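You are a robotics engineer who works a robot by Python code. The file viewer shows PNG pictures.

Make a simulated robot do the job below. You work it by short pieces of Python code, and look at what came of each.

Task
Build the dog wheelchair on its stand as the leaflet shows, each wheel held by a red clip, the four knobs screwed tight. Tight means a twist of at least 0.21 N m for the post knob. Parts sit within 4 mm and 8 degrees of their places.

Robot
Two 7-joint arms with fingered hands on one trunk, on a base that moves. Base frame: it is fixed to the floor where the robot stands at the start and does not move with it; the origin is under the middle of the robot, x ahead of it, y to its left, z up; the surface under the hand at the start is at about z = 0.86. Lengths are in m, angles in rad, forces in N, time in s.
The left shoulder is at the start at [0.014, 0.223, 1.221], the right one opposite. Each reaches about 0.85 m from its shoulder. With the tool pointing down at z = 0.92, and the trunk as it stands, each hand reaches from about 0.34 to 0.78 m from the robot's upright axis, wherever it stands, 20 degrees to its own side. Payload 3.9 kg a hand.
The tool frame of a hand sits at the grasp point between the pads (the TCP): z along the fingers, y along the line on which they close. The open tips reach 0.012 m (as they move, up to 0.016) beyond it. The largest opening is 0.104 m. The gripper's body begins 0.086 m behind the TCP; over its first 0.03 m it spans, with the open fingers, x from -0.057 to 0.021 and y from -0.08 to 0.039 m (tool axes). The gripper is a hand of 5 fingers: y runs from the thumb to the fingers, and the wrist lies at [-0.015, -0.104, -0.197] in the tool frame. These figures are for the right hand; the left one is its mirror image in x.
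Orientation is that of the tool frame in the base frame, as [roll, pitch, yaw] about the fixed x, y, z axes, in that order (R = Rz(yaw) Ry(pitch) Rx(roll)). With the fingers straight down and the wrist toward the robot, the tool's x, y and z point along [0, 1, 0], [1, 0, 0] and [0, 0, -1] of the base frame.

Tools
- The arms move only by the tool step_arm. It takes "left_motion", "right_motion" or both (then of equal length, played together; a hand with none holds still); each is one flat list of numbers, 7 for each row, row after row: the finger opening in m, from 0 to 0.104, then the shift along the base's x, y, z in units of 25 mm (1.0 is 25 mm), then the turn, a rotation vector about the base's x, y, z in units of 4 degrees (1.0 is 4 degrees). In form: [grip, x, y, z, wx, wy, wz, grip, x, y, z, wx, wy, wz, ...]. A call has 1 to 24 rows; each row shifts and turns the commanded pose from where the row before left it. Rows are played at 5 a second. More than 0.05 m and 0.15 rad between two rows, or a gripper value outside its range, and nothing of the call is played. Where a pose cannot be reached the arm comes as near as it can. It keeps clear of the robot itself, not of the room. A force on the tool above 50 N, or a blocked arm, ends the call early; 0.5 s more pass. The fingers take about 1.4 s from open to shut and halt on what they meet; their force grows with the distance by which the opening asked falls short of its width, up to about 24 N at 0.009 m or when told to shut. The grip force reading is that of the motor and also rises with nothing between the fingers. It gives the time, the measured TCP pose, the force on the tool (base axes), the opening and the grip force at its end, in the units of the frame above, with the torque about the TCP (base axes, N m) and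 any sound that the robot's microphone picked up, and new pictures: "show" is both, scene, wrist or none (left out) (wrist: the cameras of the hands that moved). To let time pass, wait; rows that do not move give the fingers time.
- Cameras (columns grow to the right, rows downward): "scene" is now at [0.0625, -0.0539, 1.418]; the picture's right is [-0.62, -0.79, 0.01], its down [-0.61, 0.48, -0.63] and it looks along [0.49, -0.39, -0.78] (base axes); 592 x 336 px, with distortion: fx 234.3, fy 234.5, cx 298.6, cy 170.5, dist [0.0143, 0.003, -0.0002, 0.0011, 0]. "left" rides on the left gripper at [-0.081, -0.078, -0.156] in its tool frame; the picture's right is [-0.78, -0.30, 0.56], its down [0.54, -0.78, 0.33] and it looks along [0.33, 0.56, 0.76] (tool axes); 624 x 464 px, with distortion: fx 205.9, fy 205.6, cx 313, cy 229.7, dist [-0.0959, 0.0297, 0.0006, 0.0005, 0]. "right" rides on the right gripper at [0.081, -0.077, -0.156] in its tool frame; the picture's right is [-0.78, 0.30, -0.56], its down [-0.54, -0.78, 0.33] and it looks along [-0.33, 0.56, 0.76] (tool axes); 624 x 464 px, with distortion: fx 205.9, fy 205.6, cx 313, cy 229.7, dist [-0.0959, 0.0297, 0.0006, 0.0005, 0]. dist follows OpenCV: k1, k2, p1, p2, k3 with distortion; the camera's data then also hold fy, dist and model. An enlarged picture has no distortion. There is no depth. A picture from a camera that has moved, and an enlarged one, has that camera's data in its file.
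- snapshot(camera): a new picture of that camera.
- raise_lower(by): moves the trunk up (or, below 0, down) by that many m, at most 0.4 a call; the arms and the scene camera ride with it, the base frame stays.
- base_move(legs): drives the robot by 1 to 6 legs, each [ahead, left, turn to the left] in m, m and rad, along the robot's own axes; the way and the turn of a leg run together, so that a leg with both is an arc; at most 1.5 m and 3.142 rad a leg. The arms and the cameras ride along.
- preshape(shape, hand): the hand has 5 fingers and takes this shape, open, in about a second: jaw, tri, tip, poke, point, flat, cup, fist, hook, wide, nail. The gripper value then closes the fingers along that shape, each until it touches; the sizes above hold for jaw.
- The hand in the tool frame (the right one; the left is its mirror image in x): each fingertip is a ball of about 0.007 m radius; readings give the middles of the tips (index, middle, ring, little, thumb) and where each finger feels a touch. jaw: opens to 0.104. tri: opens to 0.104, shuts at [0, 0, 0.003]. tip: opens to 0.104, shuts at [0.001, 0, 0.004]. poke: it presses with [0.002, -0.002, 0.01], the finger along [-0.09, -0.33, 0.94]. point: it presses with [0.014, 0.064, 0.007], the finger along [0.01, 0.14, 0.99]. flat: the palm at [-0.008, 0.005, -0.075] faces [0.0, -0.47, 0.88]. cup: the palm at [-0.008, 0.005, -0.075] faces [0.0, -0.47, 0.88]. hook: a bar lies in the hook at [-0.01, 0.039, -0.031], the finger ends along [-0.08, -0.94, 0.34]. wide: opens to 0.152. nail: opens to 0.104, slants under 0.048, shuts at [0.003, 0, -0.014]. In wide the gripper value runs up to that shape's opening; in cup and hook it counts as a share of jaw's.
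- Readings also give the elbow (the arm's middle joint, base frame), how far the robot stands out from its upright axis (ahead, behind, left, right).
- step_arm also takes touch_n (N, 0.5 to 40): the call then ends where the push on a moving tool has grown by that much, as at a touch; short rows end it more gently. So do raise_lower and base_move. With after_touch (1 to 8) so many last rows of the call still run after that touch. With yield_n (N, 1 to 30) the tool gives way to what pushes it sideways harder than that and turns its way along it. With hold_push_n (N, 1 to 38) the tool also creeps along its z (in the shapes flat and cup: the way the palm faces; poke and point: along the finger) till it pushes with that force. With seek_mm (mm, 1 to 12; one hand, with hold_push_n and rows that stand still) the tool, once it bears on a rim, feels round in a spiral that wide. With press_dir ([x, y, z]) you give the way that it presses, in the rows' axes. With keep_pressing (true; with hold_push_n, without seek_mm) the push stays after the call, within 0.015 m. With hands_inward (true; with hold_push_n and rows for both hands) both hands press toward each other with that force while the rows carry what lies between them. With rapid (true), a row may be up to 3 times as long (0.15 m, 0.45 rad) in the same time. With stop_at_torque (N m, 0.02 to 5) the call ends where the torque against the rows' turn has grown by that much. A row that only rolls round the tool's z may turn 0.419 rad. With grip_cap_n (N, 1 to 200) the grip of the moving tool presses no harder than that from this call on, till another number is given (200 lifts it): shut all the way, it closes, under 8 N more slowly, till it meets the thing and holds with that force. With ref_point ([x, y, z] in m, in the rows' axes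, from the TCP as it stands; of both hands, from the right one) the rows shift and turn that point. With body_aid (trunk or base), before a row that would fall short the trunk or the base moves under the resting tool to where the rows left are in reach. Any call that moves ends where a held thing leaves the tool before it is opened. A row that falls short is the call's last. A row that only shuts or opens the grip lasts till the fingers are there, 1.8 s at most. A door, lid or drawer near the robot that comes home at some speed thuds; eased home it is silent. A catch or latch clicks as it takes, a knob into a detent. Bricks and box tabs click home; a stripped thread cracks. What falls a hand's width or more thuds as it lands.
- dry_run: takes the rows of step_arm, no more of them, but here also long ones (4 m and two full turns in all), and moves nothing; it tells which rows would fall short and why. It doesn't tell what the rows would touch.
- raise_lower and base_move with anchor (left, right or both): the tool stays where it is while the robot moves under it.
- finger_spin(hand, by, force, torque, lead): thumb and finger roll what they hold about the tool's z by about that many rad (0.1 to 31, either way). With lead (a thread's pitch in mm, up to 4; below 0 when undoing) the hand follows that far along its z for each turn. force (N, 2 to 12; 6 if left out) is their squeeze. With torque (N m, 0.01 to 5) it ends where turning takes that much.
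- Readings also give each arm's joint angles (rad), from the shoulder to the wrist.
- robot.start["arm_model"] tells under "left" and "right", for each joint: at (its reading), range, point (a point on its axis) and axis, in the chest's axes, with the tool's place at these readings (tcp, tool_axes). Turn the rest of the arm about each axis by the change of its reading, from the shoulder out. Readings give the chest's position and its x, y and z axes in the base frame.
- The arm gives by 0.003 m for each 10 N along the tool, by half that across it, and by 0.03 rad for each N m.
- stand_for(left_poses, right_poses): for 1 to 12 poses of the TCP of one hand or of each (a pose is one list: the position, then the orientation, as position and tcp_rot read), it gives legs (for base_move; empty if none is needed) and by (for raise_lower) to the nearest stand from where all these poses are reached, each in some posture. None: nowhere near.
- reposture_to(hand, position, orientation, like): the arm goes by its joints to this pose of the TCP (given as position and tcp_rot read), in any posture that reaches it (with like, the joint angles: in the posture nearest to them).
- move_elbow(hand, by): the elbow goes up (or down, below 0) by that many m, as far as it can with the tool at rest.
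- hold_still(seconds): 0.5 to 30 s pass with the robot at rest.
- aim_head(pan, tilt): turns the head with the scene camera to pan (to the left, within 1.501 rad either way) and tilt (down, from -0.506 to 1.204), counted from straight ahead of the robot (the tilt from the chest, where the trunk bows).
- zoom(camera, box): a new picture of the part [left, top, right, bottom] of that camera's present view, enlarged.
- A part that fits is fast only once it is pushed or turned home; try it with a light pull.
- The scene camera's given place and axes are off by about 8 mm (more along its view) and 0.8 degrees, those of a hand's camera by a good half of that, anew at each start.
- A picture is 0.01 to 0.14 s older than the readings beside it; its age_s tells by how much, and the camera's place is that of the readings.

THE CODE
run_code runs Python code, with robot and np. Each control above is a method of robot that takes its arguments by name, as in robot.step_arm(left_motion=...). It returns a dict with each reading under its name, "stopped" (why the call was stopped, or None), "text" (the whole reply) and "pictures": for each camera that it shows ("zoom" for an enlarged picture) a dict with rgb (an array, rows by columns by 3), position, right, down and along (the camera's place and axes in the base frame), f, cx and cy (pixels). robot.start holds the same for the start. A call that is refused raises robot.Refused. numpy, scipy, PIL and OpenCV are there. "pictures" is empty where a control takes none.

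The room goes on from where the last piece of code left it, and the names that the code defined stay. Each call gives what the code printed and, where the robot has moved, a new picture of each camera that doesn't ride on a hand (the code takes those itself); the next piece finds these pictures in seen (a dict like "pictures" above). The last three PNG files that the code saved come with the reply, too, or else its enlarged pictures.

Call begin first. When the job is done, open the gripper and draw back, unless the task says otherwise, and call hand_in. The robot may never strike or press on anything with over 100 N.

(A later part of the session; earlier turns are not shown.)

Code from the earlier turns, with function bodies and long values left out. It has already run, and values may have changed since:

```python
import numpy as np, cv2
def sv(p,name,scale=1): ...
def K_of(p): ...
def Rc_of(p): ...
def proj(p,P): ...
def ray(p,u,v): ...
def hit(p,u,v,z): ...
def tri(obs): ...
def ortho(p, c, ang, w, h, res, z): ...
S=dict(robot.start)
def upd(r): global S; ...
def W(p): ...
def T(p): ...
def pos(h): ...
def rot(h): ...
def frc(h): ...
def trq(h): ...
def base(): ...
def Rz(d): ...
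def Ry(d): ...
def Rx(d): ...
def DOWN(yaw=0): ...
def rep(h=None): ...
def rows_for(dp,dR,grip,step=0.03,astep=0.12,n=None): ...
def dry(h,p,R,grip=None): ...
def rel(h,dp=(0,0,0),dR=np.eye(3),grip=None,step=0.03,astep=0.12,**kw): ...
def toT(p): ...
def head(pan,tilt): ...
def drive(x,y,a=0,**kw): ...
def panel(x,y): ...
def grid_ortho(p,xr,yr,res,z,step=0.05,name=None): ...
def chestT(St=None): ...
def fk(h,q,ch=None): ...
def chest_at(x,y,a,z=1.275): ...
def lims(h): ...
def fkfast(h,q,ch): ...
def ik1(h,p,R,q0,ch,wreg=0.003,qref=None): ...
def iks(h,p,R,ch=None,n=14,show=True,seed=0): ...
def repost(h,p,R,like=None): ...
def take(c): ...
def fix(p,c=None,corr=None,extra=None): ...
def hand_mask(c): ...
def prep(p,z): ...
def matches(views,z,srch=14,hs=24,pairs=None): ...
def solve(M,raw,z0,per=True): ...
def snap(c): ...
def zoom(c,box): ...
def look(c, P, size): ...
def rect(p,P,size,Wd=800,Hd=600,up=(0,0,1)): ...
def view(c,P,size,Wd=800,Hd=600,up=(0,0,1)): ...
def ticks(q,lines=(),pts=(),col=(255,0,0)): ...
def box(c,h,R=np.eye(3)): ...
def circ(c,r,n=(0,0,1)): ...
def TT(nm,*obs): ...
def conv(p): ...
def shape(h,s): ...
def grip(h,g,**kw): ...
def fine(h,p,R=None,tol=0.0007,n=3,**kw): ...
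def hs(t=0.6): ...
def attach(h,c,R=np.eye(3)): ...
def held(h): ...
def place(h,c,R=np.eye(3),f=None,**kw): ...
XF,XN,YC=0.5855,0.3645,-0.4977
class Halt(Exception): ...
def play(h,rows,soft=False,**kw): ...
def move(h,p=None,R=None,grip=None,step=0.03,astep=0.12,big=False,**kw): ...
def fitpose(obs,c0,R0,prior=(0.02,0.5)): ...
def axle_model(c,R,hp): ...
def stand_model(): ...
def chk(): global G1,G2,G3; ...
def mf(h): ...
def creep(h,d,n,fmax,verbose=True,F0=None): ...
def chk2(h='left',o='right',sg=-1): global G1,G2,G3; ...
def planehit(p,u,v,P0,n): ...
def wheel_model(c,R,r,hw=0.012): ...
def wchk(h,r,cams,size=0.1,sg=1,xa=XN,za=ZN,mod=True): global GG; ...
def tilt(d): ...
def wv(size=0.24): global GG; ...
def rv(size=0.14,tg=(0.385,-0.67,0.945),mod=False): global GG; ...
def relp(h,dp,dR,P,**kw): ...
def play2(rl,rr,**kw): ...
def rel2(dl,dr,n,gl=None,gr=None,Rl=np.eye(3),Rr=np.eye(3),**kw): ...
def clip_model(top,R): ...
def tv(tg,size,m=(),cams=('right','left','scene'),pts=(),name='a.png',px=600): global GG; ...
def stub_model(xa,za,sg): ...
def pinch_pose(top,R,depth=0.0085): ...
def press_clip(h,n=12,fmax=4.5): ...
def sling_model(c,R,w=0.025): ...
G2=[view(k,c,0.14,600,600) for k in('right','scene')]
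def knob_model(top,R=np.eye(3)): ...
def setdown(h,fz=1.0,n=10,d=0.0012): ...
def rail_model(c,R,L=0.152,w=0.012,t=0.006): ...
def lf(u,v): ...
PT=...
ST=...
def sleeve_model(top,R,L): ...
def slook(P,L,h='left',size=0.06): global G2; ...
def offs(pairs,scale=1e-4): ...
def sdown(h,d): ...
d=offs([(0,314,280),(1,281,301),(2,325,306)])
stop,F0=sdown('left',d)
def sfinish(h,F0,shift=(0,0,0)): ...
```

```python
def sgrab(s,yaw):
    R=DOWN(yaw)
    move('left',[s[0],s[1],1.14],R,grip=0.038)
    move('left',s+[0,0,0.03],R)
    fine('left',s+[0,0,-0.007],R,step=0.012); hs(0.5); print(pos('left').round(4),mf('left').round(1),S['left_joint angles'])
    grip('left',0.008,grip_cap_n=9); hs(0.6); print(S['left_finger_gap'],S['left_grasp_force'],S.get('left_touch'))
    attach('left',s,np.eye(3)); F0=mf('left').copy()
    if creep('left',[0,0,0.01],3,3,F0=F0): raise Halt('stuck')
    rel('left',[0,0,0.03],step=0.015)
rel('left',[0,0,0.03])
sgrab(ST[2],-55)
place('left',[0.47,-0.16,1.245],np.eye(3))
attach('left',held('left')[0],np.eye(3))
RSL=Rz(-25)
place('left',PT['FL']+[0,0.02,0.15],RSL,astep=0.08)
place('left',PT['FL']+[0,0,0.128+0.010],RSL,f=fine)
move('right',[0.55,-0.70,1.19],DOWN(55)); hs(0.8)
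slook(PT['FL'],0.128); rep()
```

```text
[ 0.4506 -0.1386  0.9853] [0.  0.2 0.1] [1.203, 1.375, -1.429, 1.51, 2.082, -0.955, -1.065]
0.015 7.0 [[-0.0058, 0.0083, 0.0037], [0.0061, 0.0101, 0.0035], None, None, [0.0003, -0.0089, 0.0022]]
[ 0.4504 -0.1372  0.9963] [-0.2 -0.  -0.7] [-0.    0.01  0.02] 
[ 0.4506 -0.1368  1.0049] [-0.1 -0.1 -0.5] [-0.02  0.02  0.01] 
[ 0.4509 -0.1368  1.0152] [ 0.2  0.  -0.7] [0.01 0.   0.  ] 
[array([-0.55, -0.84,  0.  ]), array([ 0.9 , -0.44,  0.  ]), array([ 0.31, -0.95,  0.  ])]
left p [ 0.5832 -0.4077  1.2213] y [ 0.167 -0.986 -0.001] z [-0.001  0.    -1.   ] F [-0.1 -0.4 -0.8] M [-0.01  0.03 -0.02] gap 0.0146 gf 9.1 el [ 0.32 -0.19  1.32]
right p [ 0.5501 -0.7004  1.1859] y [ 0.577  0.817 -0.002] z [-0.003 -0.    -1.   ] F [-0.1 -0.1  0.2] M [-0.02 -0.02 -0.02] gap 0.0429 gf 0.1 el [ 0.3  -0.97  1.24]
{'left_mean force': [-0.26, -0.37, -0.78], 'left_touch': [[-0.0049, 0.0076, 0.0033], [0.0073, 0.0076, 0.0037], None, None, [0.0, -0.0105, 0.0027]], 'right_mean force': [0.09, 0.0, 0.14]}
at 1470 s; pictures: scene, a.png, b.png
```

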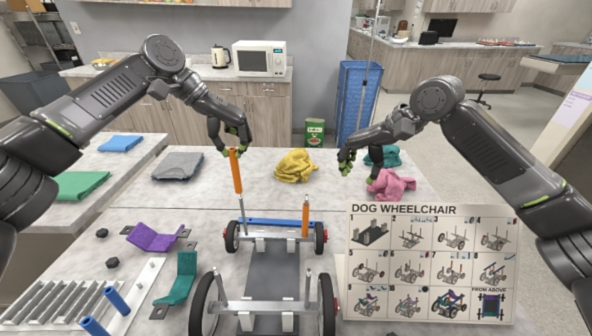

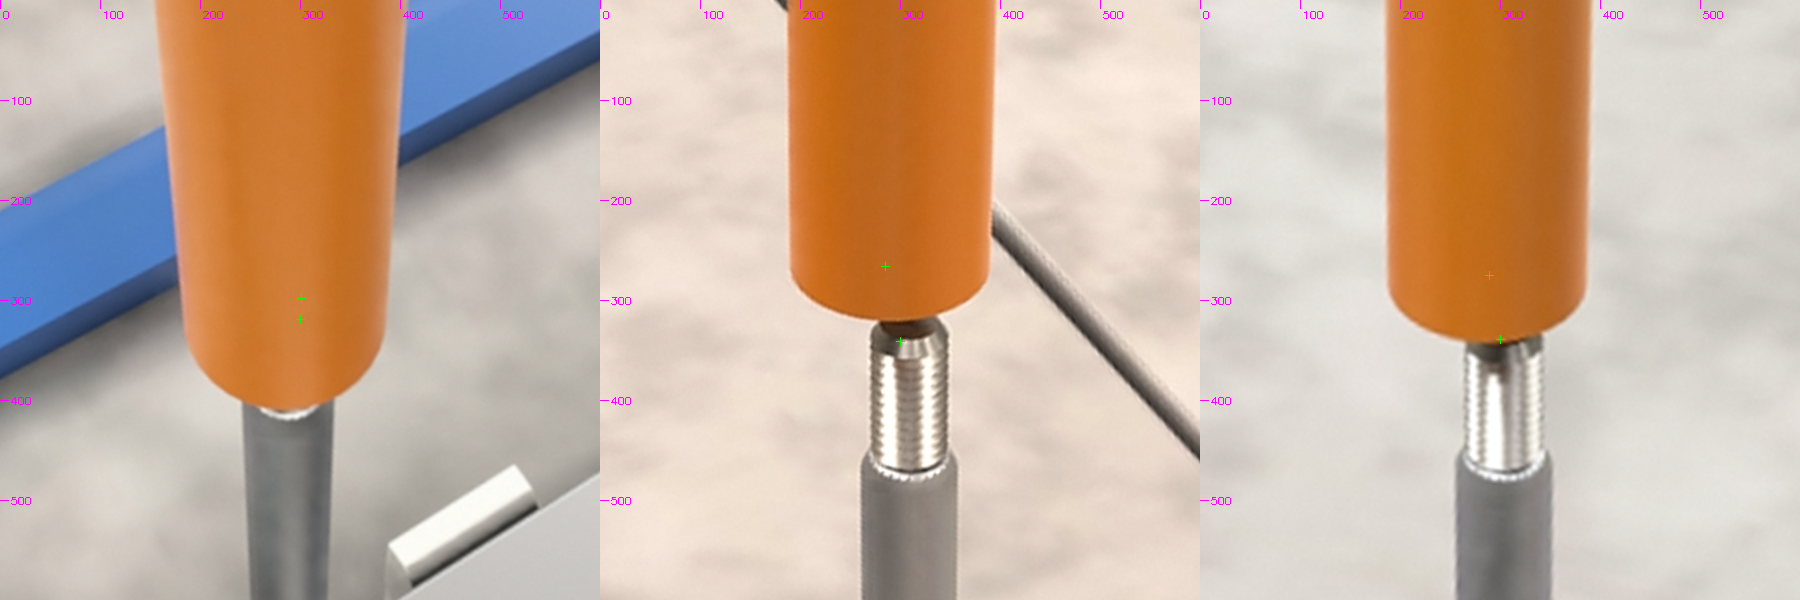

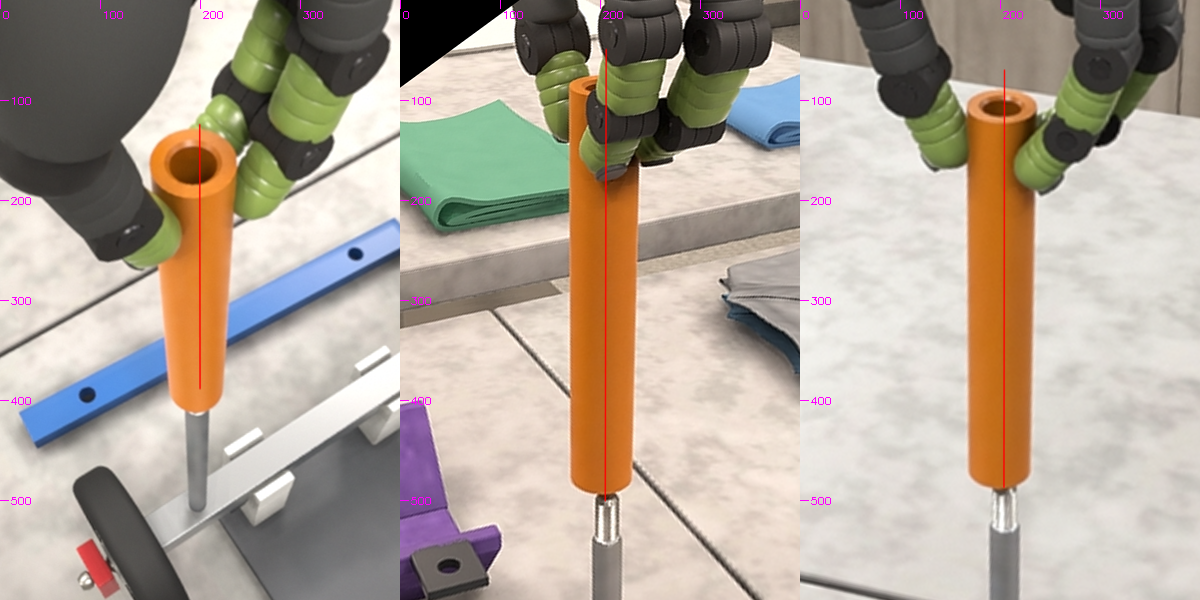

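```python
d=offs([(0,285,286),(1,290,309),(2,287,304)])
stop,F0=sdown('left',d)
if stop: raise Halt('stall')
sfinish('left',F0)
rel('left',[0,0,0.03]); hs(0.5)
tv(PT['FL']-[0,0,0.08],0.24,cams=('left','right','scene'),name='c.png',px=400)
move('right',[0.40,-0.85,1.19],DOWN(70))
sgrab(ST[1],-45)
place('left',[0.41,-0.18,1.22],np.eye(3))
RSL=Rz(-35)
place('left',PT['NR']+[0,0.02,0.125],RSL,astep=0.08)
place('left',PT['NR']+[0.001,0,0.103+0.010],RSL,f=fine)
p=head(0.0,0.75); hs(0.8)
slook(PT['NR'],0.103); rep()
```

```text
shift [ 1.6 -1.2] res [ 0.   0.  -0.1]
[ 0.5863 -0.4068  1.2185] [ 0.   0.1 -1. ] [-0.02  0.06  0.02] 
[ 0.5866 -0.4067  1.2129] [-0.5  0.2 -0.4] [ 0.01 -0.03 -0.01] 
[ 0.5869 -0.4078  1.2087] [ 0.   0.2 -1. ] [-0.01  0.02  0.01] 
[ 0.5866 -0.4057  1.2054] [-0.2  0.2 -0.6] [-0.02  0.05  0.  ] 
[ 0.5869 -0.4068  1.1997] [-0.1 -0.1 -1. ] [-0.    0.01  0.  ] 
[ 0.5861 -0.4071  1.1963] [ 0.2 -0.2 -0.8] [0.03 0.   0.  ] 
[ 0.586  -0.4065  1.1908] [ 0.3 -0.1 -1. ] [-0.03 -0.01  0.  ] 
[ 0.5845 -0.4038  1.1876] [-0.1 -0.1 -1. ] [-0.02  0.    0.  ] 
[ 0.586  -0.4071  1.177 ] [-0.1 -0.2 -0.8] [-0.    0.03  0.01] 
[ 0.586  -0.405   1.1642] [ 0.  -0.1 -1.1] [ 0.02 -0.02  0.02] 
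[ 0.587  -0.4058  1.1513] [-0.2 -0.1 -0.8] [0.02 0.02 0.01] 
[ 0.5848 -0.4063  1.1409] [-0.2 -0.4 -0.8] [ 0.    0.   -0.01] 
[ 0.586  -0.4062  1.1289] [-0.3  0.  -0.6] [0.01 0.   0.03] 
[ 0.5868 -0.4061  1.1166] [ 0.3  0.1 -0.8] [-0.02  0.   -0.01] 
[ 0.5866 -0.4057  1.1043] [-0.1 -0.1 -1. ] [ 0.   -0.01  0.  ] 
[ 0.5854 -0.4066  1.0923] [-0.4 -0.  -0.7] [-0.04  0.03 -0.01] 
[ 0.5863 -0.4067  1.0789] [ 0.  -0.3 -0.8] [ 0.02 -0.02  0.01] 
[ 0.5865 -0.4063  1.0682] [-0.2 -0.4 -1. ] [-0.03  0.01 -0.01] 
[ 0.5855 -0.4071  1.0569] [ 0.2 -0.3 -1.2] [-0.   -0.02  0.01] 
[ 0.5856 -0.4064  1.0542] [ 0.  -0.4 -0.4] [-0.01  0.01 -0.01] 
[ 0.5859 -0.4062  1.0512] [-0.5 -0.1 -0.5] [ 0.02 -0.   -0.01] 
[ 0.5854 -0.4051  1.0494] [-0.8  0.2  1.6] [ 0.02  0.02 -0.03] 
top at [ 0.5868 -0.4044  1.0562] [ 0.31 -0.18  1.23]
[-0.2  0.2 -0.1]
[ 0.3888 -0.1369  0.9605] [ 0.3 -0.2 -0.2] [1.112, 1.574, -1.494, 1.77, 2.023, -0.702, -0.897]
0.0131 8.4 [[-0.0062, 0.009, 0.004], [0.0054, 0.0075, 0.0035], None, None, [-0.001, -0.0089, 0.003]]
[ 0.388  -0.1366  0.9695] [ 0.   0.  -0.4] [ 0.04 -0.01 -0.01] 
[ 0.3866 -0.1363  0.9802] [ 0.  -0.2 -0.5] [-0.01 -0.   -0.02] 
[ 0.388  -0.1363  0.9888] [ 0.1 -0.2 -0.7] [-0.   -0.02 -0.03] 
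[array([-0.56, -0.83,  0.  ]), array([ 0.97, -0.24,  0.  ]), array([-0.08, -1.  ,  0.  ])]
left p [ 0.3667 -0.5863  1.1973] y [ 0.169 -0.986  0.005] z [ 0.003 -0.004 -1.   ] F [-0.2  0.2 -0.4] M [0.01 0.   0.05] gap 0.0111 gf 9.3 el [ 0.32 -0.19  1.31]
right p [ 0.4    -0.8507  1.1904] y [0.337 0.942 0.006] z [ 0.     0.006 -1.   ] F [ 0.6 -0.1 -0.2] M [-0.01 -0.    0.02] gap 0.0429 gf 0.1 el [ 0.15 -1.08  1.24]
{'left_mean force': [-0.04, 0.02, -0.71], 'left_touch': [[-0.0067, 0.0101, 0.0043], [0.0048, 0.0077, 0.0049], None, None, [-0.0007, -0.0093, 0.0026]], 'right_mean force': [0.08, 0.1, -0.01]}
at 1522 s; pictures: scene, c.png, a.png, b.png
```

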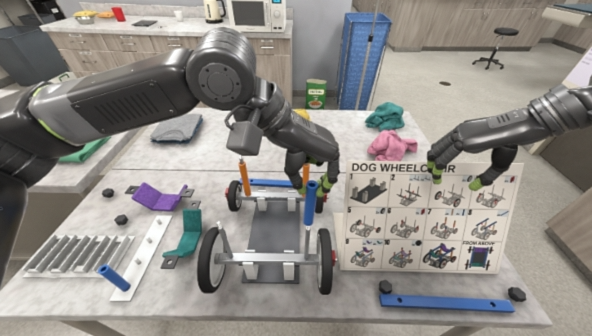

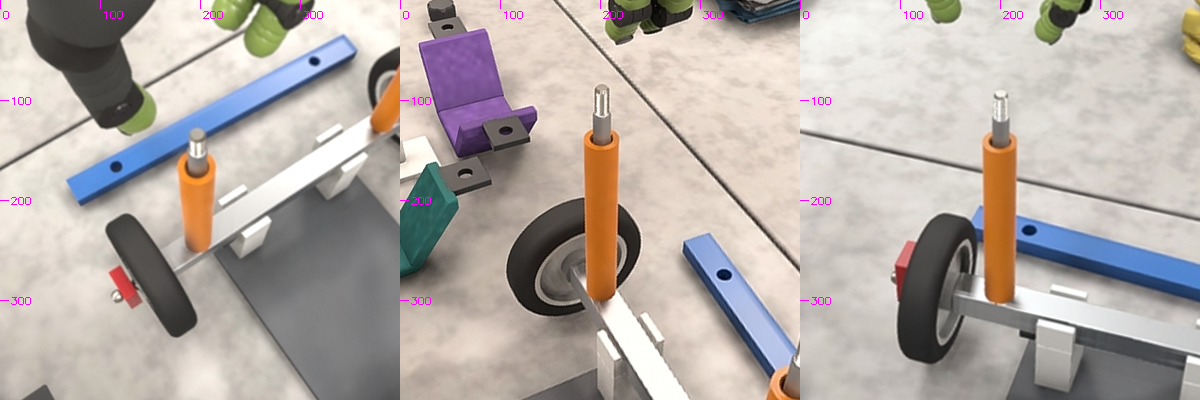

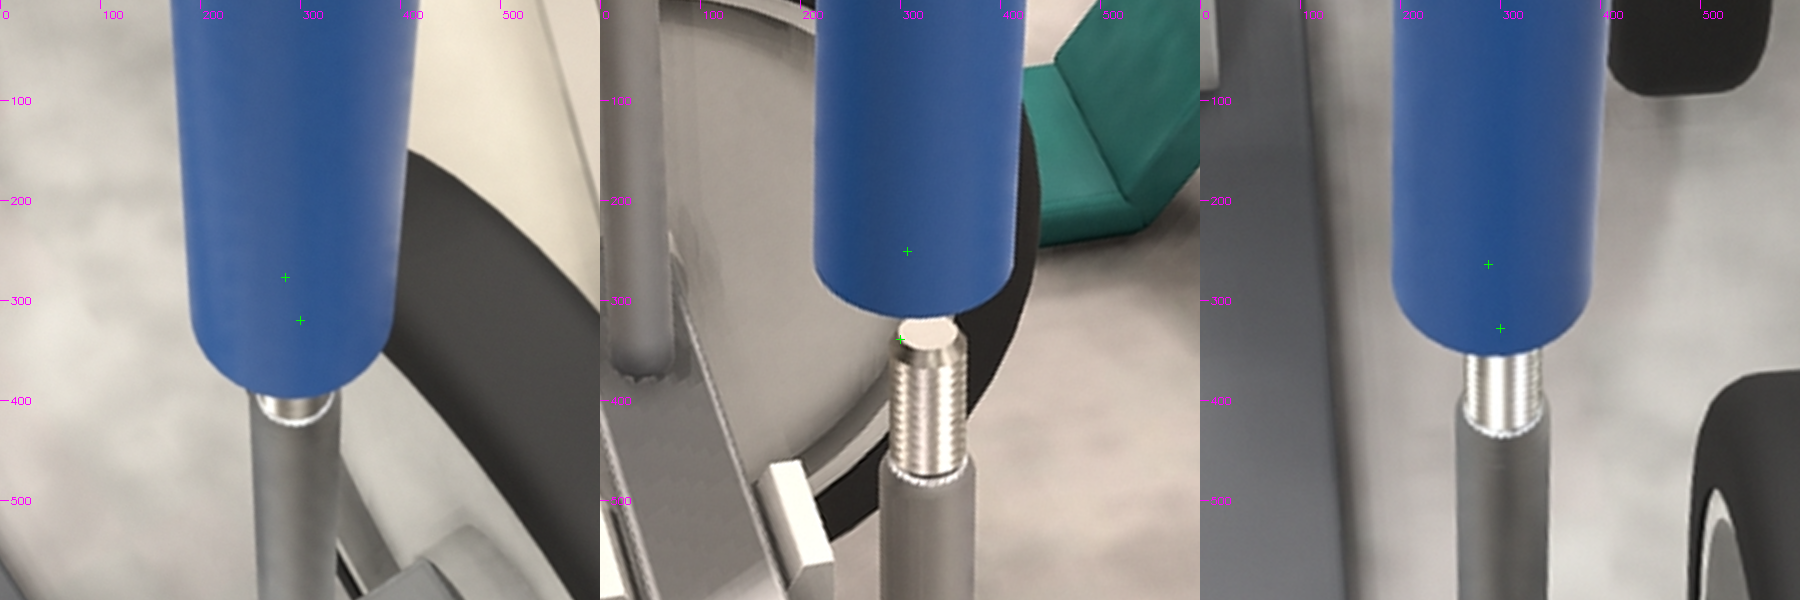

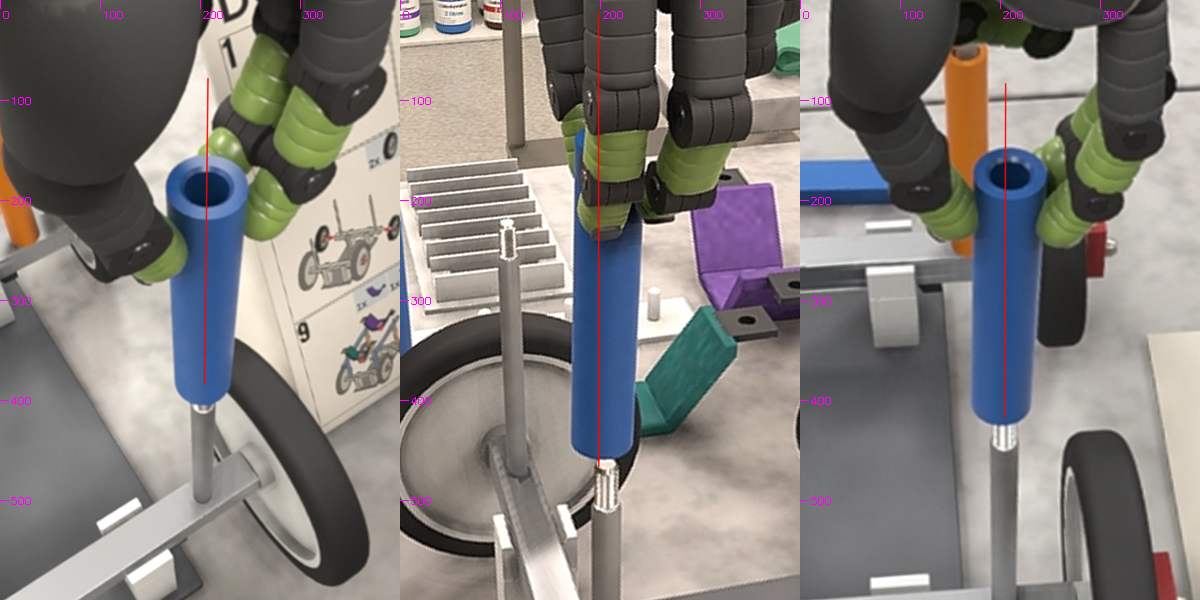

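```python
d=offs([(0,292,294),(1,314,328),(2,292,303)])
stop,F0=sdown('left',d)
if stop: raise Halt('stall')
sfinish('left',F0)
rel('left',[0,0,0.03]); hs(0.5); print(S['left_joint angles'])
move('left',[0.40,-0.33,1.15],DOWN(-70))
drive(-0.04,-0.42,0)
move('right',[0.40,-0.68,1.19],DOWN(70))
rep(); print(S['left_joint angles'])
sgrab(ST[0],-50)
place('left',[0.36,-0.18,1.22],np.eye(3))
RSL=Rz(-30)
place('left',PT['NL']+[0,0.02,0.125],RSL,astep=0.08)
place('left',PT['NL']+[0.001,0,0.103+0.010],RSL,f=fine)
hs(0.8)
slook(PT['NL'],0.103); rep()
```

```text
shift [ 1.2 -1.1] res [ 0.1  0.  -0.1]
[ 0.37   -0.5885  1.1936] [ 0.  -0.  -0.7] [-0.04 -0.05  0.01] 
[ 0.3678 -0.5883  1.1893] [-0.1 -0.2 -0.6] [-0.03 -0.03  0.  ] 
[ 0.3693 -0.5898  1.1863] [ 0.2 -0.2 -0.5] [ 0.02  0.01 -0.01] 
[ 0.3695 -0.5872  1.1829] [ 0.   0.2 -0.6] [-0.01  0.02  0.02] 
[ 0.3694 -0.5888  1.1776] [-0.  -0.3 -0.9] [-0.02 -0.02  0.  ] 
[ 0.3674 -0.589   1.1741] [ 0.   0.1 -0.8] [-0.02 -0.02  0.01] 
[ 0.3691 -0.5891  1.1688] [ 0.2  0.2 -0.5] [ 0.02  0.01 -0.01] 
[ 0.368  -0.5876  1.1647] [-0.1  0.2 -0.6] [ 0.02  0.02 -0.01] 
[ 0.369  -0.5893  1.1537] [ 0.4  0.1 -0.4] [-0.   -0.04  0.01] 
[ 0.3687 -0.5891  1.1428] [-0.3 -0.2 -0.7] [ 0.02  0.02 -0.02] 
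[ 0.3697 -0.5883  1.1307] [-0.5  1.5  0.8] [ 0.02  0.03 -0.01] 
[ 0.3701 -0.5878  1.119 ] [-0.2  1.5  0.8] [ 0.05 -0.04  0.  ] 
[ 0.3694 -0.5887  1.1046] [-0.9  1.8  0.3] [-0.03 -0.01  0.01] 
[ 0.3694 -0.5891  1.0954] [-0.5  2.3  0.2] [0.02 0.05 0.  ] 
[ 0.3688 -0.5879  1.0818] [-0.6  2.1  0. ] [-0.02  0.02  0.  ] 
[ 0.3683 -0.5876  1.0688] [-0.7  2.8 -0.2] [ 0.01  0.05 -0.01] 
[ 0.3695 -0.5893  1.0581] [-0.6  2.6  0.3] [-0.01 -0.04 -0.02] 
[ 0.3694 -0.5899  1.0543] [-0.7  2.2  0. ] [ 0.   -0.03  0.01] 
[ 0.3687 -0.5877  1.0528] [-0.5  2.8  0.1] [0.01 0.04 0.02] 
[ 0.3675 -0.5877  1.0509] [-0.4  2.1 -0. ] [ 0.   -0.01 -0.04] 
[ 0.3684 -0.5881  1.0481] [-0.8  2.   1.7] [-0.05  0.01  0.02] 
top at [ 0.3679 -0.5881  1.0549] [ 0.31 -0.18  1.23]
[ 0.1 -0.2  0.1]
[1.581, 0.55, -1.354, 2.018, 1.62, -1.117, 0.086]
base [-0.043 -0.423  0.001] None
left p [ 0.3436 -0.1852  1.1495] y [ 0.35  -0.937 -0.004] z [-0.002  0.003 -1.   ] F [-0.4  1.2 -0.2] M [-0.   -0.04  0.02] gap 0.0396 gf 0.1 el [0.1  0.11 1.27]
right p [ 0.3985 -0.6804  1.1907] y [0.34  0.941 0.002] z [-0.001  0.002 -1.   ] F [-0.9 -1.1 -0.7] M [-0.   -0.02 -0.01] gap 0.0429 gf 0.0 el [ 0.15 -0.91  1.23]
{"right joints allow a turn about the tool's z of": [3.665, -2.269]}
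[1.468, 1.237, -1.22, 2.0, 1.923, -1.234, -0.461]
[ 0.3265 -0.1371  0.961 ] [-0.   0.1 -0. ] [1.058, 1.412, -1.431, 2.068, 1.51, -0.651, -0.302]
0.0176 6.0 [[-0.0069, 0.0091, 0.0036], [0.0057, 0.0095, 0.0029], None, None, [-0.0012, -0.0081, 0.0018]]
[ 0.3248 -0.1363  0.9699] [-0.4  0.2 -0.4] [0.   0.   0.01] 
[ 0.3261 -0.1369  0.9799] [ 0.1  0.2 -0.8] [0.01 0.   0.  ] 
[ 0.3274 -0.1388  0.9899] [-0.1  0.2 -0.6] [0.01 0.   0.01] 
[array([-0.57, -0.82,  0.  ]), array([ 0.97, -0.23,  0.  ]), array([ 0.05, -1.  ,  0.  ])]
left p [ 0.3684 -0.4073  1.1964] y [ 0.176 -0.984  0.01 ] z [-0.004 -0.01  -1.   ] F [-0.5  0.9 -0.3] M [ 0.    0.02 -0.01] gap 0.0156 gf 9.4 el [ 0.25 -0.03  1.29]
right p [ 0.3994 -0.6807  1.1908] y [0.342 0.94  0.003] z [-0.     0.003 -1.   ] F [ 0.9 -0.5  0.2] M [0.01 0.01 0.  ] gap 0.0429 gf 0.1 el [ 0.15 -0.91  1.23]
{'left_mean force': [0.11, 0.19, -0.7], 'left_touch': [[-0.0061, 0.0093, 0.0031], [0.006, 0.0087, 0.0015], None, None, [-0.0004, -0.0093, 0.0021]], 'right_mean force': [0.17, -0.03, -0.04]}
at 1576 s; pictures: scene, a.png, b.png
```

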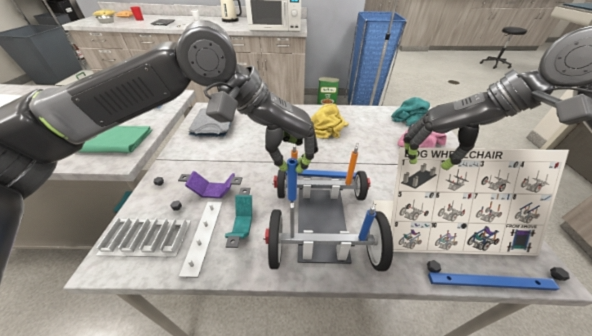

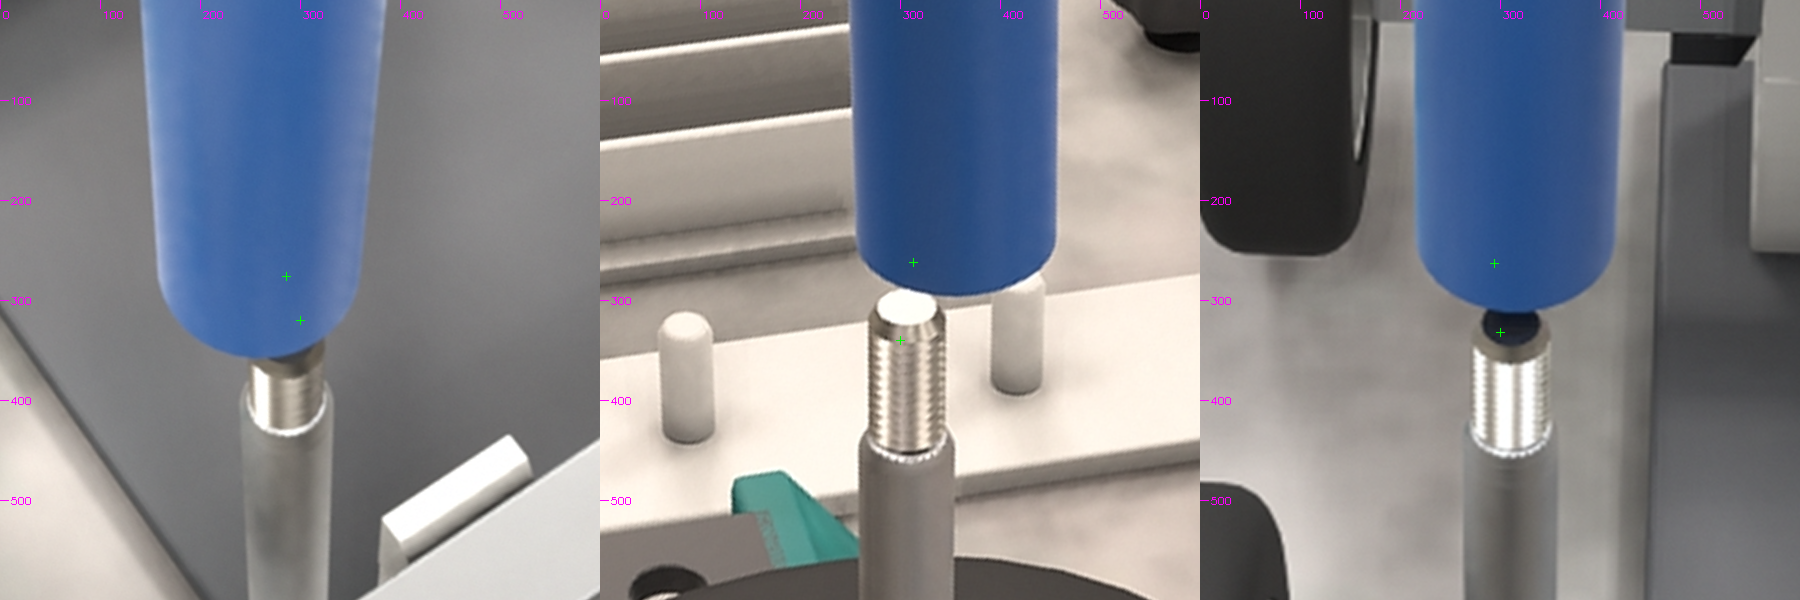

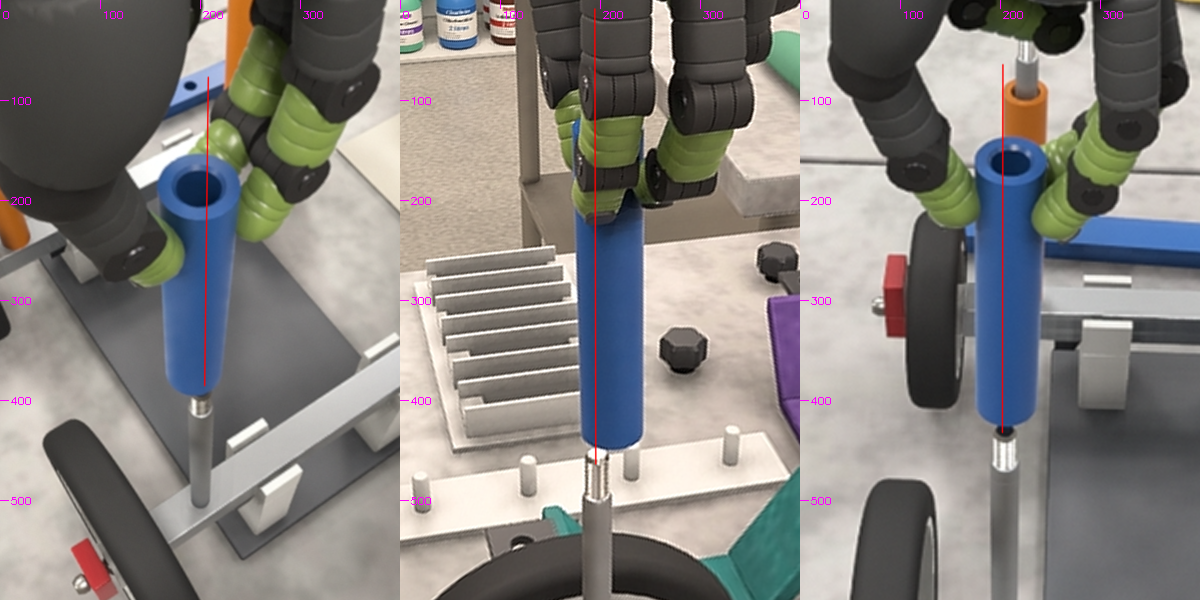

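```python
def sfinish(h,F0,shift=(0,0,0)):
    rel(h,shift)
    while held(h)[0][2]>1.068:
        F=mf(h)-F0 if h+'_mean force' in S else np.zeros(3)
        lat=np.where(np.abs(F[:2])>0.5,F[:2]*0.0005,0)
        if creep(h,[lat[0],lat[1],-0.010],1,2.0,F0=F0): raise Halt('binding')
    creep(h,[0,0,-0.0025],12,1.5,F0=F0); print('top at',held(h)[0].round(4), T(S[h+'_elbow']).round(2))
    rel(h,[0,0,0.001]); grip(h,0.04); hs(0.5); print(mf(h).round(1))
    rel(h,[0,0,0.07],step=0.02)
d=offs([(0,259,286),(1,356,307),(2,316,311)])
stop,F0=sdown('left',d)
if stop: raise Halt('stall')
sfinish('left',F0)
move('left',[0.42,-0.22,1.16],DOWN(-70))
move('right',[0.36,-0.72,1.2],DOWN(70)); hs(0.5)
m=axle_model([0.3655,YC,0.943],np.eye(3),0.148)+axle_model([0.586,YC,0.9175],np.eye(3),0.1735)
q=view('scene',[0.47,YC,0.99],0.42,1300,1000); sv(ticks(q,m),'a.png'); rep()
```

```text
shift [-5.   0.2] res [-0. -0.  0.]
[ 0.3618 -0.408   1.1934] [ 0.3 -0.2 -1. ] [0.01 0.   0.02] 
[ 0.3625 -0.407   1.1883] [-0.2 -0.2 -0.7] [-0.01  0.02  0.01] 
[ 0.3632 -0.4068  1.1856] [ 0.3  0.  -0.9] [-0.    0.01 -0.02] 
[ 0.3633 -0.4075  1.1806] [-0.   0.3 -0.3] [0.04 0.01 0.02] 
[ 0.3626 -0.407   1.1777] [ 0.  -0.5 -0.5] [ 0.01 -0.02  0.02] 
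[ 0.3625 -0.407   1.1731] [ 0.1  0.1 -0.8] [-0.01  0.03  0.03] 
[ 0.3624 -0.4075  1.1684] [ 0.1  0.2 -0.6] [-0.01 -0.   -0.04] 
[ 0.3634 -0.4056  1.1669] [-0.  -0.2 -0.9] [ 0.01 -0.01  0.01] 
[ 0.3634 -0.4064  1.1554] [ 0.5 -0.1 -0.9] [0.03 0.01 0.01] 
[ 0.3631 -0.4067  1.1464] [ 0.4  0.  -0.2] [0.01 0.03 0.01] 
[ 0.3622 -0.4067  1.1347] [-0.2  0.1 -0.8] [ 0.   -0.03 -0.03] 
[ 0.3621 -0.4054  1.1271] [ 0.5 -0.6 -0.8] [-0.01  0.04 -0.01] 
[ 0.3627 -0.4064  1.1164] [ 0.7  0.  -0.3] [-0.01 -0.01  0.01] 
[ 0.364  -0.4061  1.1063] [-0.3  0.1 -0.5] [-0.02 -0.04  0.01] 
[ 0.3634 -0.4064  1.0957] [ 0.1 -0.  -0.5] [0.   0.02 0.02] 
[ 0.3639 -0.4066  1.0853] [ 0.6 -0.1 -0.4] [ 0.02 -0.   -0.05] 
[ 0.3642 -0.4065  1.0735] [ 0.8 -0.  -0.4] [ 0.03  0.01 -0.04] 
[ 0.3632 -0.4083  1.0654] [ 0.4 -0.1 -0.3] [-0.   -0.02  0.  ] 
[ 0.3654 -0.4078  1.0549] [ 0.6  0.2 -0.6] [-0.03  0.03  0.01] 
[ 0.363  -0.4061  1.0525] [ 0.8 -0.3 -0.3] [ 0.03 -0.01  0.  ] 
[ 0.3646 -0.4052  1.0505] [ 1.2 -0.7 -0.2] [-0.04  0.02  0.01] 
[ 0.3632 -0.4068  1.05  ] [ 0.6 -0.2  1.3] [-0.04 -0.01  0.04] 
top at [ 0.3622 -0.4064  1.0565] [ 0.24 -0.02  1.22]
[0.1 0.2 0.2]
left p [ 0.4183 -0.2211  1.1596] y [ 0.339 -0.941  0.006] z [ 0.003 -0.005 -1.   ] F [-0.6 -0.   0. ] M [-0.01  0.01  0.03] gap 0.0413 gf 0.0 el [0.17 0.06 1.27]
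right p [ 0.361  -0.7218  1.1995] y [0.342 0.94  0.003] z [-0.     0.003 -1.   ] F [-0.2 -0.1  0.5] M [ 0.03  0.   -0.01] gap 0.0429 gf 0.1 el [ 0.11 -0.94  1.24]
{'left_mean force': [0.01, -0.25, 0.17], 'right_mean force': [-0.26, -0.09, -0.09]}
at 1605 s; pictures: scene, a.png
```

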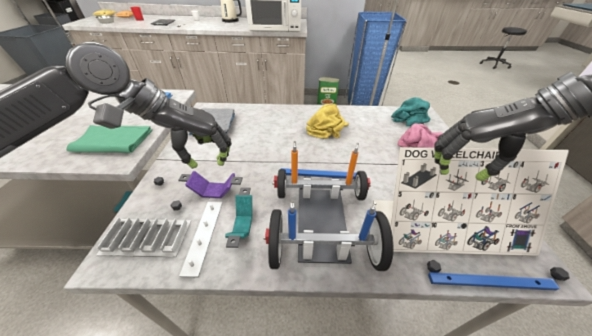

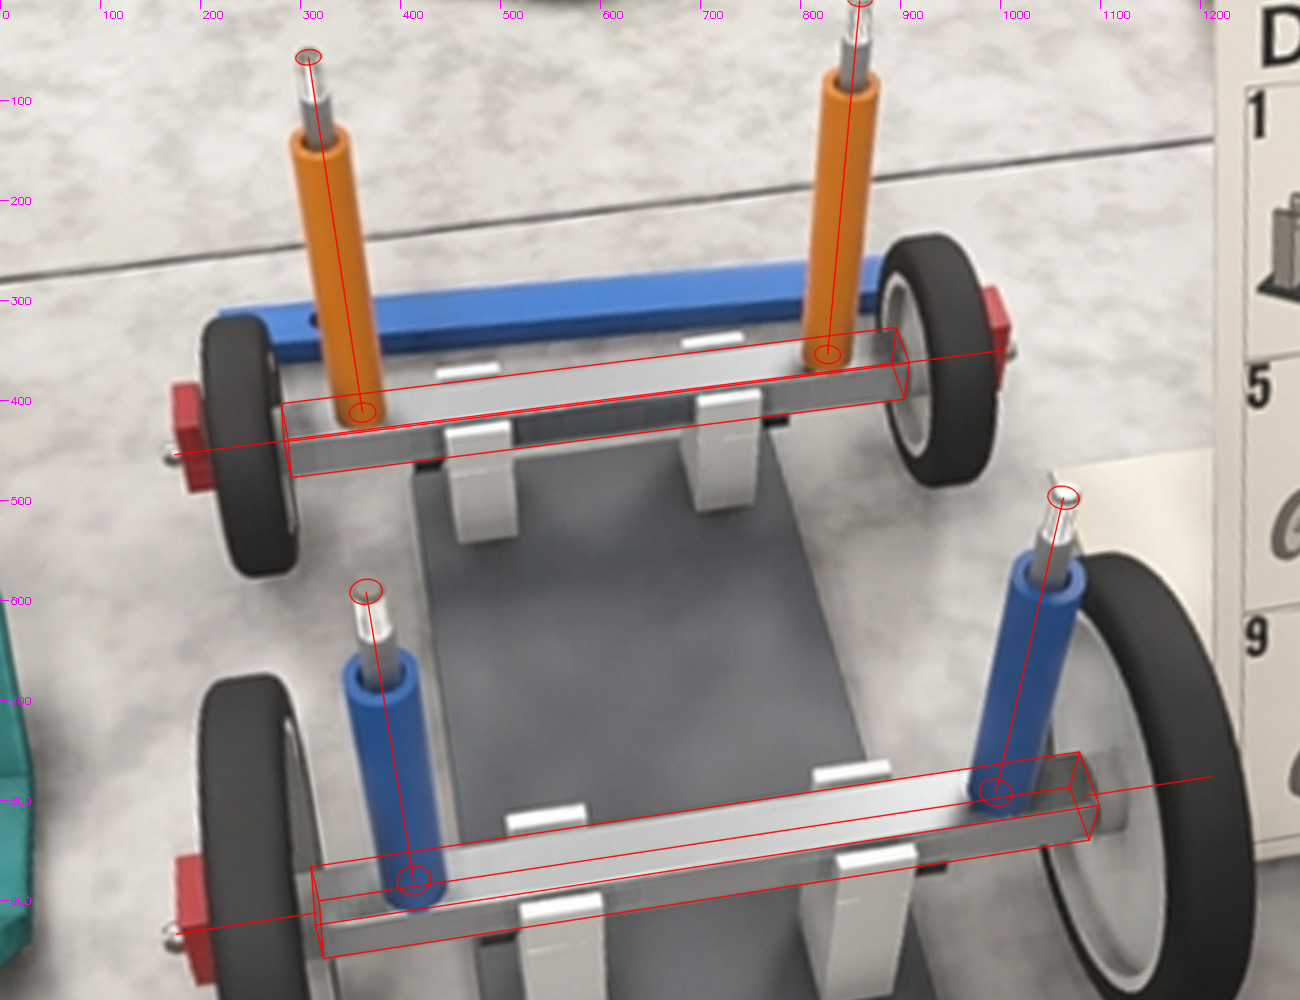

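```python
move('left',[0.42,-0.15,1.13],DOWN(-70))
drive(0.045,-0.30,-15)
shape('left','poke'); print(S['left_fingertips'])
p=head(0.15,0.8)
move('left',[0.66,-0.22,1.03],DOWN(-85))
move('left',[0.70,-0.36,0.96],DOWN(-90),step=0.02); hs(0.6)
H1=np.array([0.700,-0.394,0.871])
tv(H1,0.09,circ(H1,0.006),cams=('left','right','scene')); rep(); print(S['left_joint angles'])
```

```text
base [ 0.045 -0.299 -0.265] None
[[-0.0018, 0.0, 0.0033], [0.0089, -0.0027, -0.0438], [0.0254, -0.0065, -0.0528], [0.038, -0.0091, -0.0571], [-0.0137, 0.0018, -0.036]]
left p [ 0.6973 -0.3609  0.9582] y [ 0.001 -1.     0.003] z [ 0.003 -0.003 -1.   ] F [-0.8  0.5  0.2] M [ 0.01  0.   -0.03] gap 0.0 gf 0.1 el [ 0.42 -0.19  1.23]
right p [ 0.3532 -0.6948  1.1983] y [0.577 0.817 0.004] z [ 0.001  0.004 -1.   ] F [-0.1  0.1  0.4] M [-0.03  0.01  0.01] gap 0.0429 gf 0.0 el [ 0.05 -0.84  1.24]
{'left_mean force': [0.19, 0.02, 0.04], 'right_mean force': [0.27, 0.03, -0.02]}
[1.37, -0.003, -0.724, 0.014, 1.381, -1.246, -1.464]
at 1618 s; pictures: scene, a.png
```

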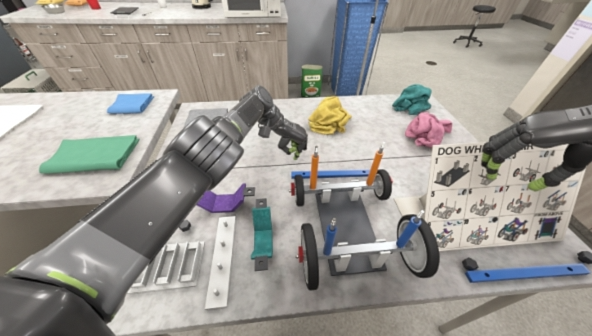

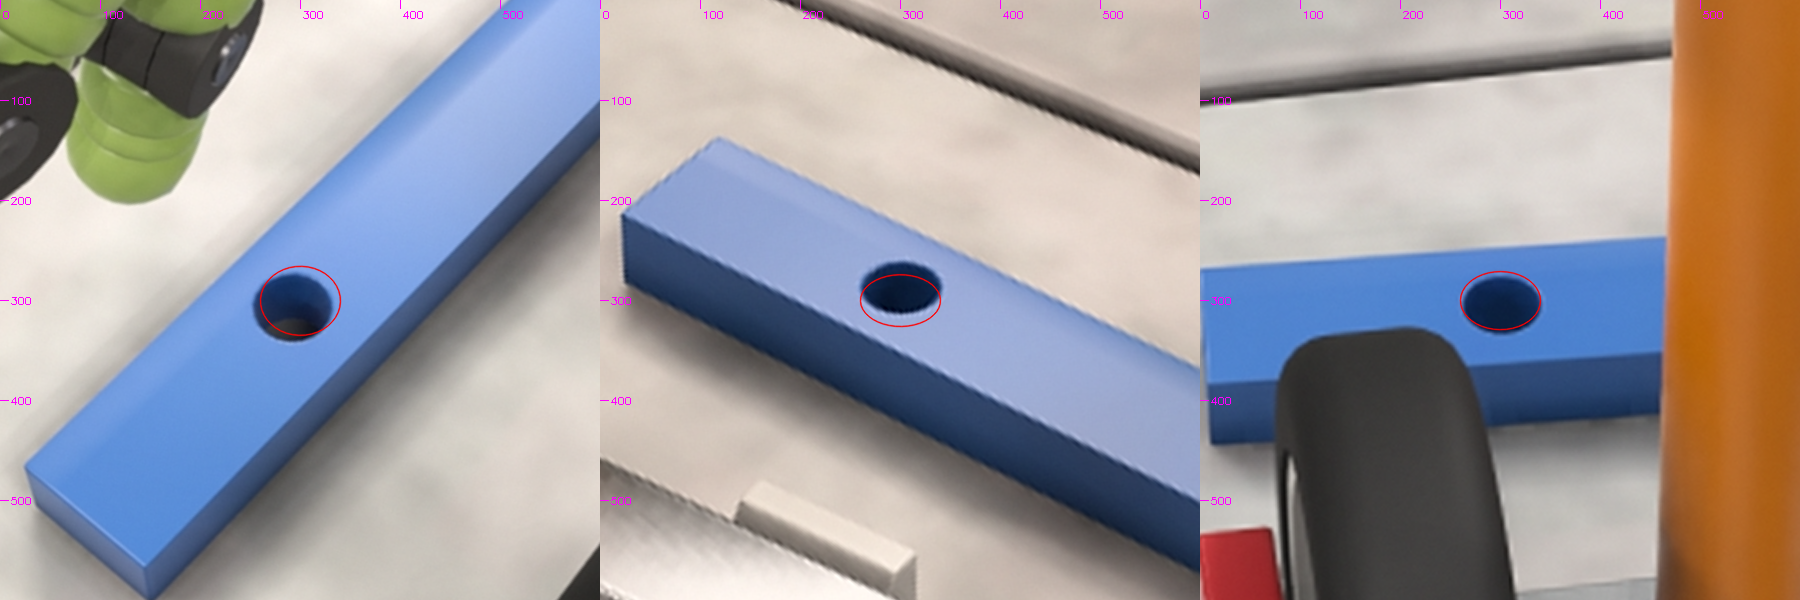

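```python
rel('left',[-0.03,0.04,0.02])
print(T(S['chest position']), fk('left',S['left_joint angles'])[2][[1,3,5]].round(3))
for zc,R_,nm,bx in[(1.18,DOWN(-90),'a',(0.045,-0.3,-15)),(1.18,Ry(-12)@DOWN(-75),'b',(0.045,-0.3,-15)),(1.18,DOWN(-85),'c',(0.06,-0.36,-25)),(1.18,Ry(-10)@DOWN(-85),'d',(0.06,-0.36,-25))]:
    print(nm,'cam',(np.array([0.70,-0.394,0.879])+R_@[-0.081,-0.078,-0.156]).round(3))
    iks('left',[0.70,-0.394,0.879],R_,ch=chest_at(*bx,zc),n=3)
```

```text
[ 0.02076878 -0.29301998  1.2791    ] [[ 0.118 -0.086  1.279]
 [ 0.419 -0.065  1.15 ]
 [ 0.682 -0.214  1.176]]
a cam [ 0.619 -0.316  1.035]
none
b cam [ 0.571 -0.34   1.011]
m 0.00 [ 1.03 -0.4   0.67  0.94 -0.15 -1.36 -1.37] el [ 0.35 -0.27  1.04] wr [ 0.65 -0.29  1.07]
m 0.00 [ 1.75  0.15 -2.57  0.94 -0.03  0.39  1.88] el [ 0.44 -0.13  1.22] wr [ 0.65 -0.29  1.07]
c cam [ 0.613 -0.323  1.035]
m 0.21 [ 1.06 -0.19  0.87  1.06 -0.18 -1.78 -1.53] el [ 0.41 -0.33  1.03] wr [ 0.71 -0.29  1.08]
m 0.00 [ 1.81  0.51 -2.57  1.06 -0.06  0.68  1.75] el [ 0.49 -0.14  1.23] wr [ 0.71 -0.29  1.08]
d cam [ 0.587 -0.323  1.017]
m 0.23 [ 0.87 -0.17  0.62  1.27  0.07 -1.73 -1.48] el [ 0.38 -0.31  0.98] wr [ 0.67 -0.29  1.07]
m 0.00 [ 1.87  0.57 -2.57  1.27 -0.17  0.41  1.73] el [ 0.49 -0.12  1.25] wr [ 0.67 -0.29  1.07]
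at 1620 s; pictures: scene
```

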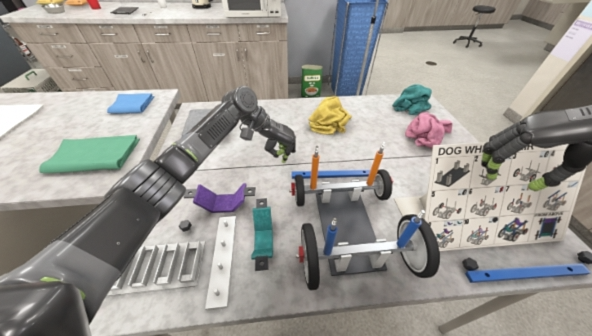

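```python
move('left',[0.62,-0.20,1.05],DOWN(-85))
drive(0.06,-0.36,-25,anchor='left')
r=upd(robot.raise_lower(by=-0.10,anchor='left')); print(T(S['chest position']),S['left_joint angles']); rep()
Rp=DOWN(-85)
move('left',[0.69,-0.30,0.98],Rp,step=0.02); print(T(S['left_elbow']).round(2),S['left_joint angles'])
move('left',[0.70,-0.385,0.92],Rp,step=0.015); hs(0.6)
p=head(0.35,0.75)
tip=pos('left')+rot('left')@np.array(S['left_fingertips'][0])
tv(H1+[0,0,0.015],0.11,circ(H1,0.006),cams=('left','right','scene'),pts=[tip]); rep('left'); print(S['left_joint angles'])
```

```text
base [ 0.061 -0.36  -0.438] None
[ 0.04487558 -0.3529588   1.1783    ] [0.92, 1.168, -0.401, 1.62, 1.763, -1.611, -0.686]
left p [ 0.6225 -0.2015  1.0522] y [ 0.086 -0.996 -0.003] z [-0.001  0.002 -1.   ] F [-0.4 -0.7  0.4] M [ 0.01  0.   -0.04] gap 0.0 gf 0.1 el [0.41 0.05 1.11]
right p [ 0.2949 -0.8011  1.1006] y [0.709 0.705 0.004] z [ 0.003  0.002 -1.   ] F [-0.   0.1  0.5] M [ 0.01  0.   -0.03] gap 0.0429 gf 0.1 el [-0.   -0.89  1.11]
[ 0.46 -0.04  1.07] [1.042, 0.829, -0.574, 1.333, 1.504, -1.522, -0.759]
left p [ 0.7015 -0.3834  0.921 ] y [ 0.084 -0.996  0.006] z [ 0.002 -0.005 -1.   ] F [ 0.  -0.1  0. ] M [-0.04 -0.01  0.01] gap 0.0 gf 0.0 el [ 0.47 -0.1   1.05]
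[1.042, 0.632, -0.654, 1.19, 1.381, -1.388, -0.775]
at 1633 s; pictures: scene, a.png
```

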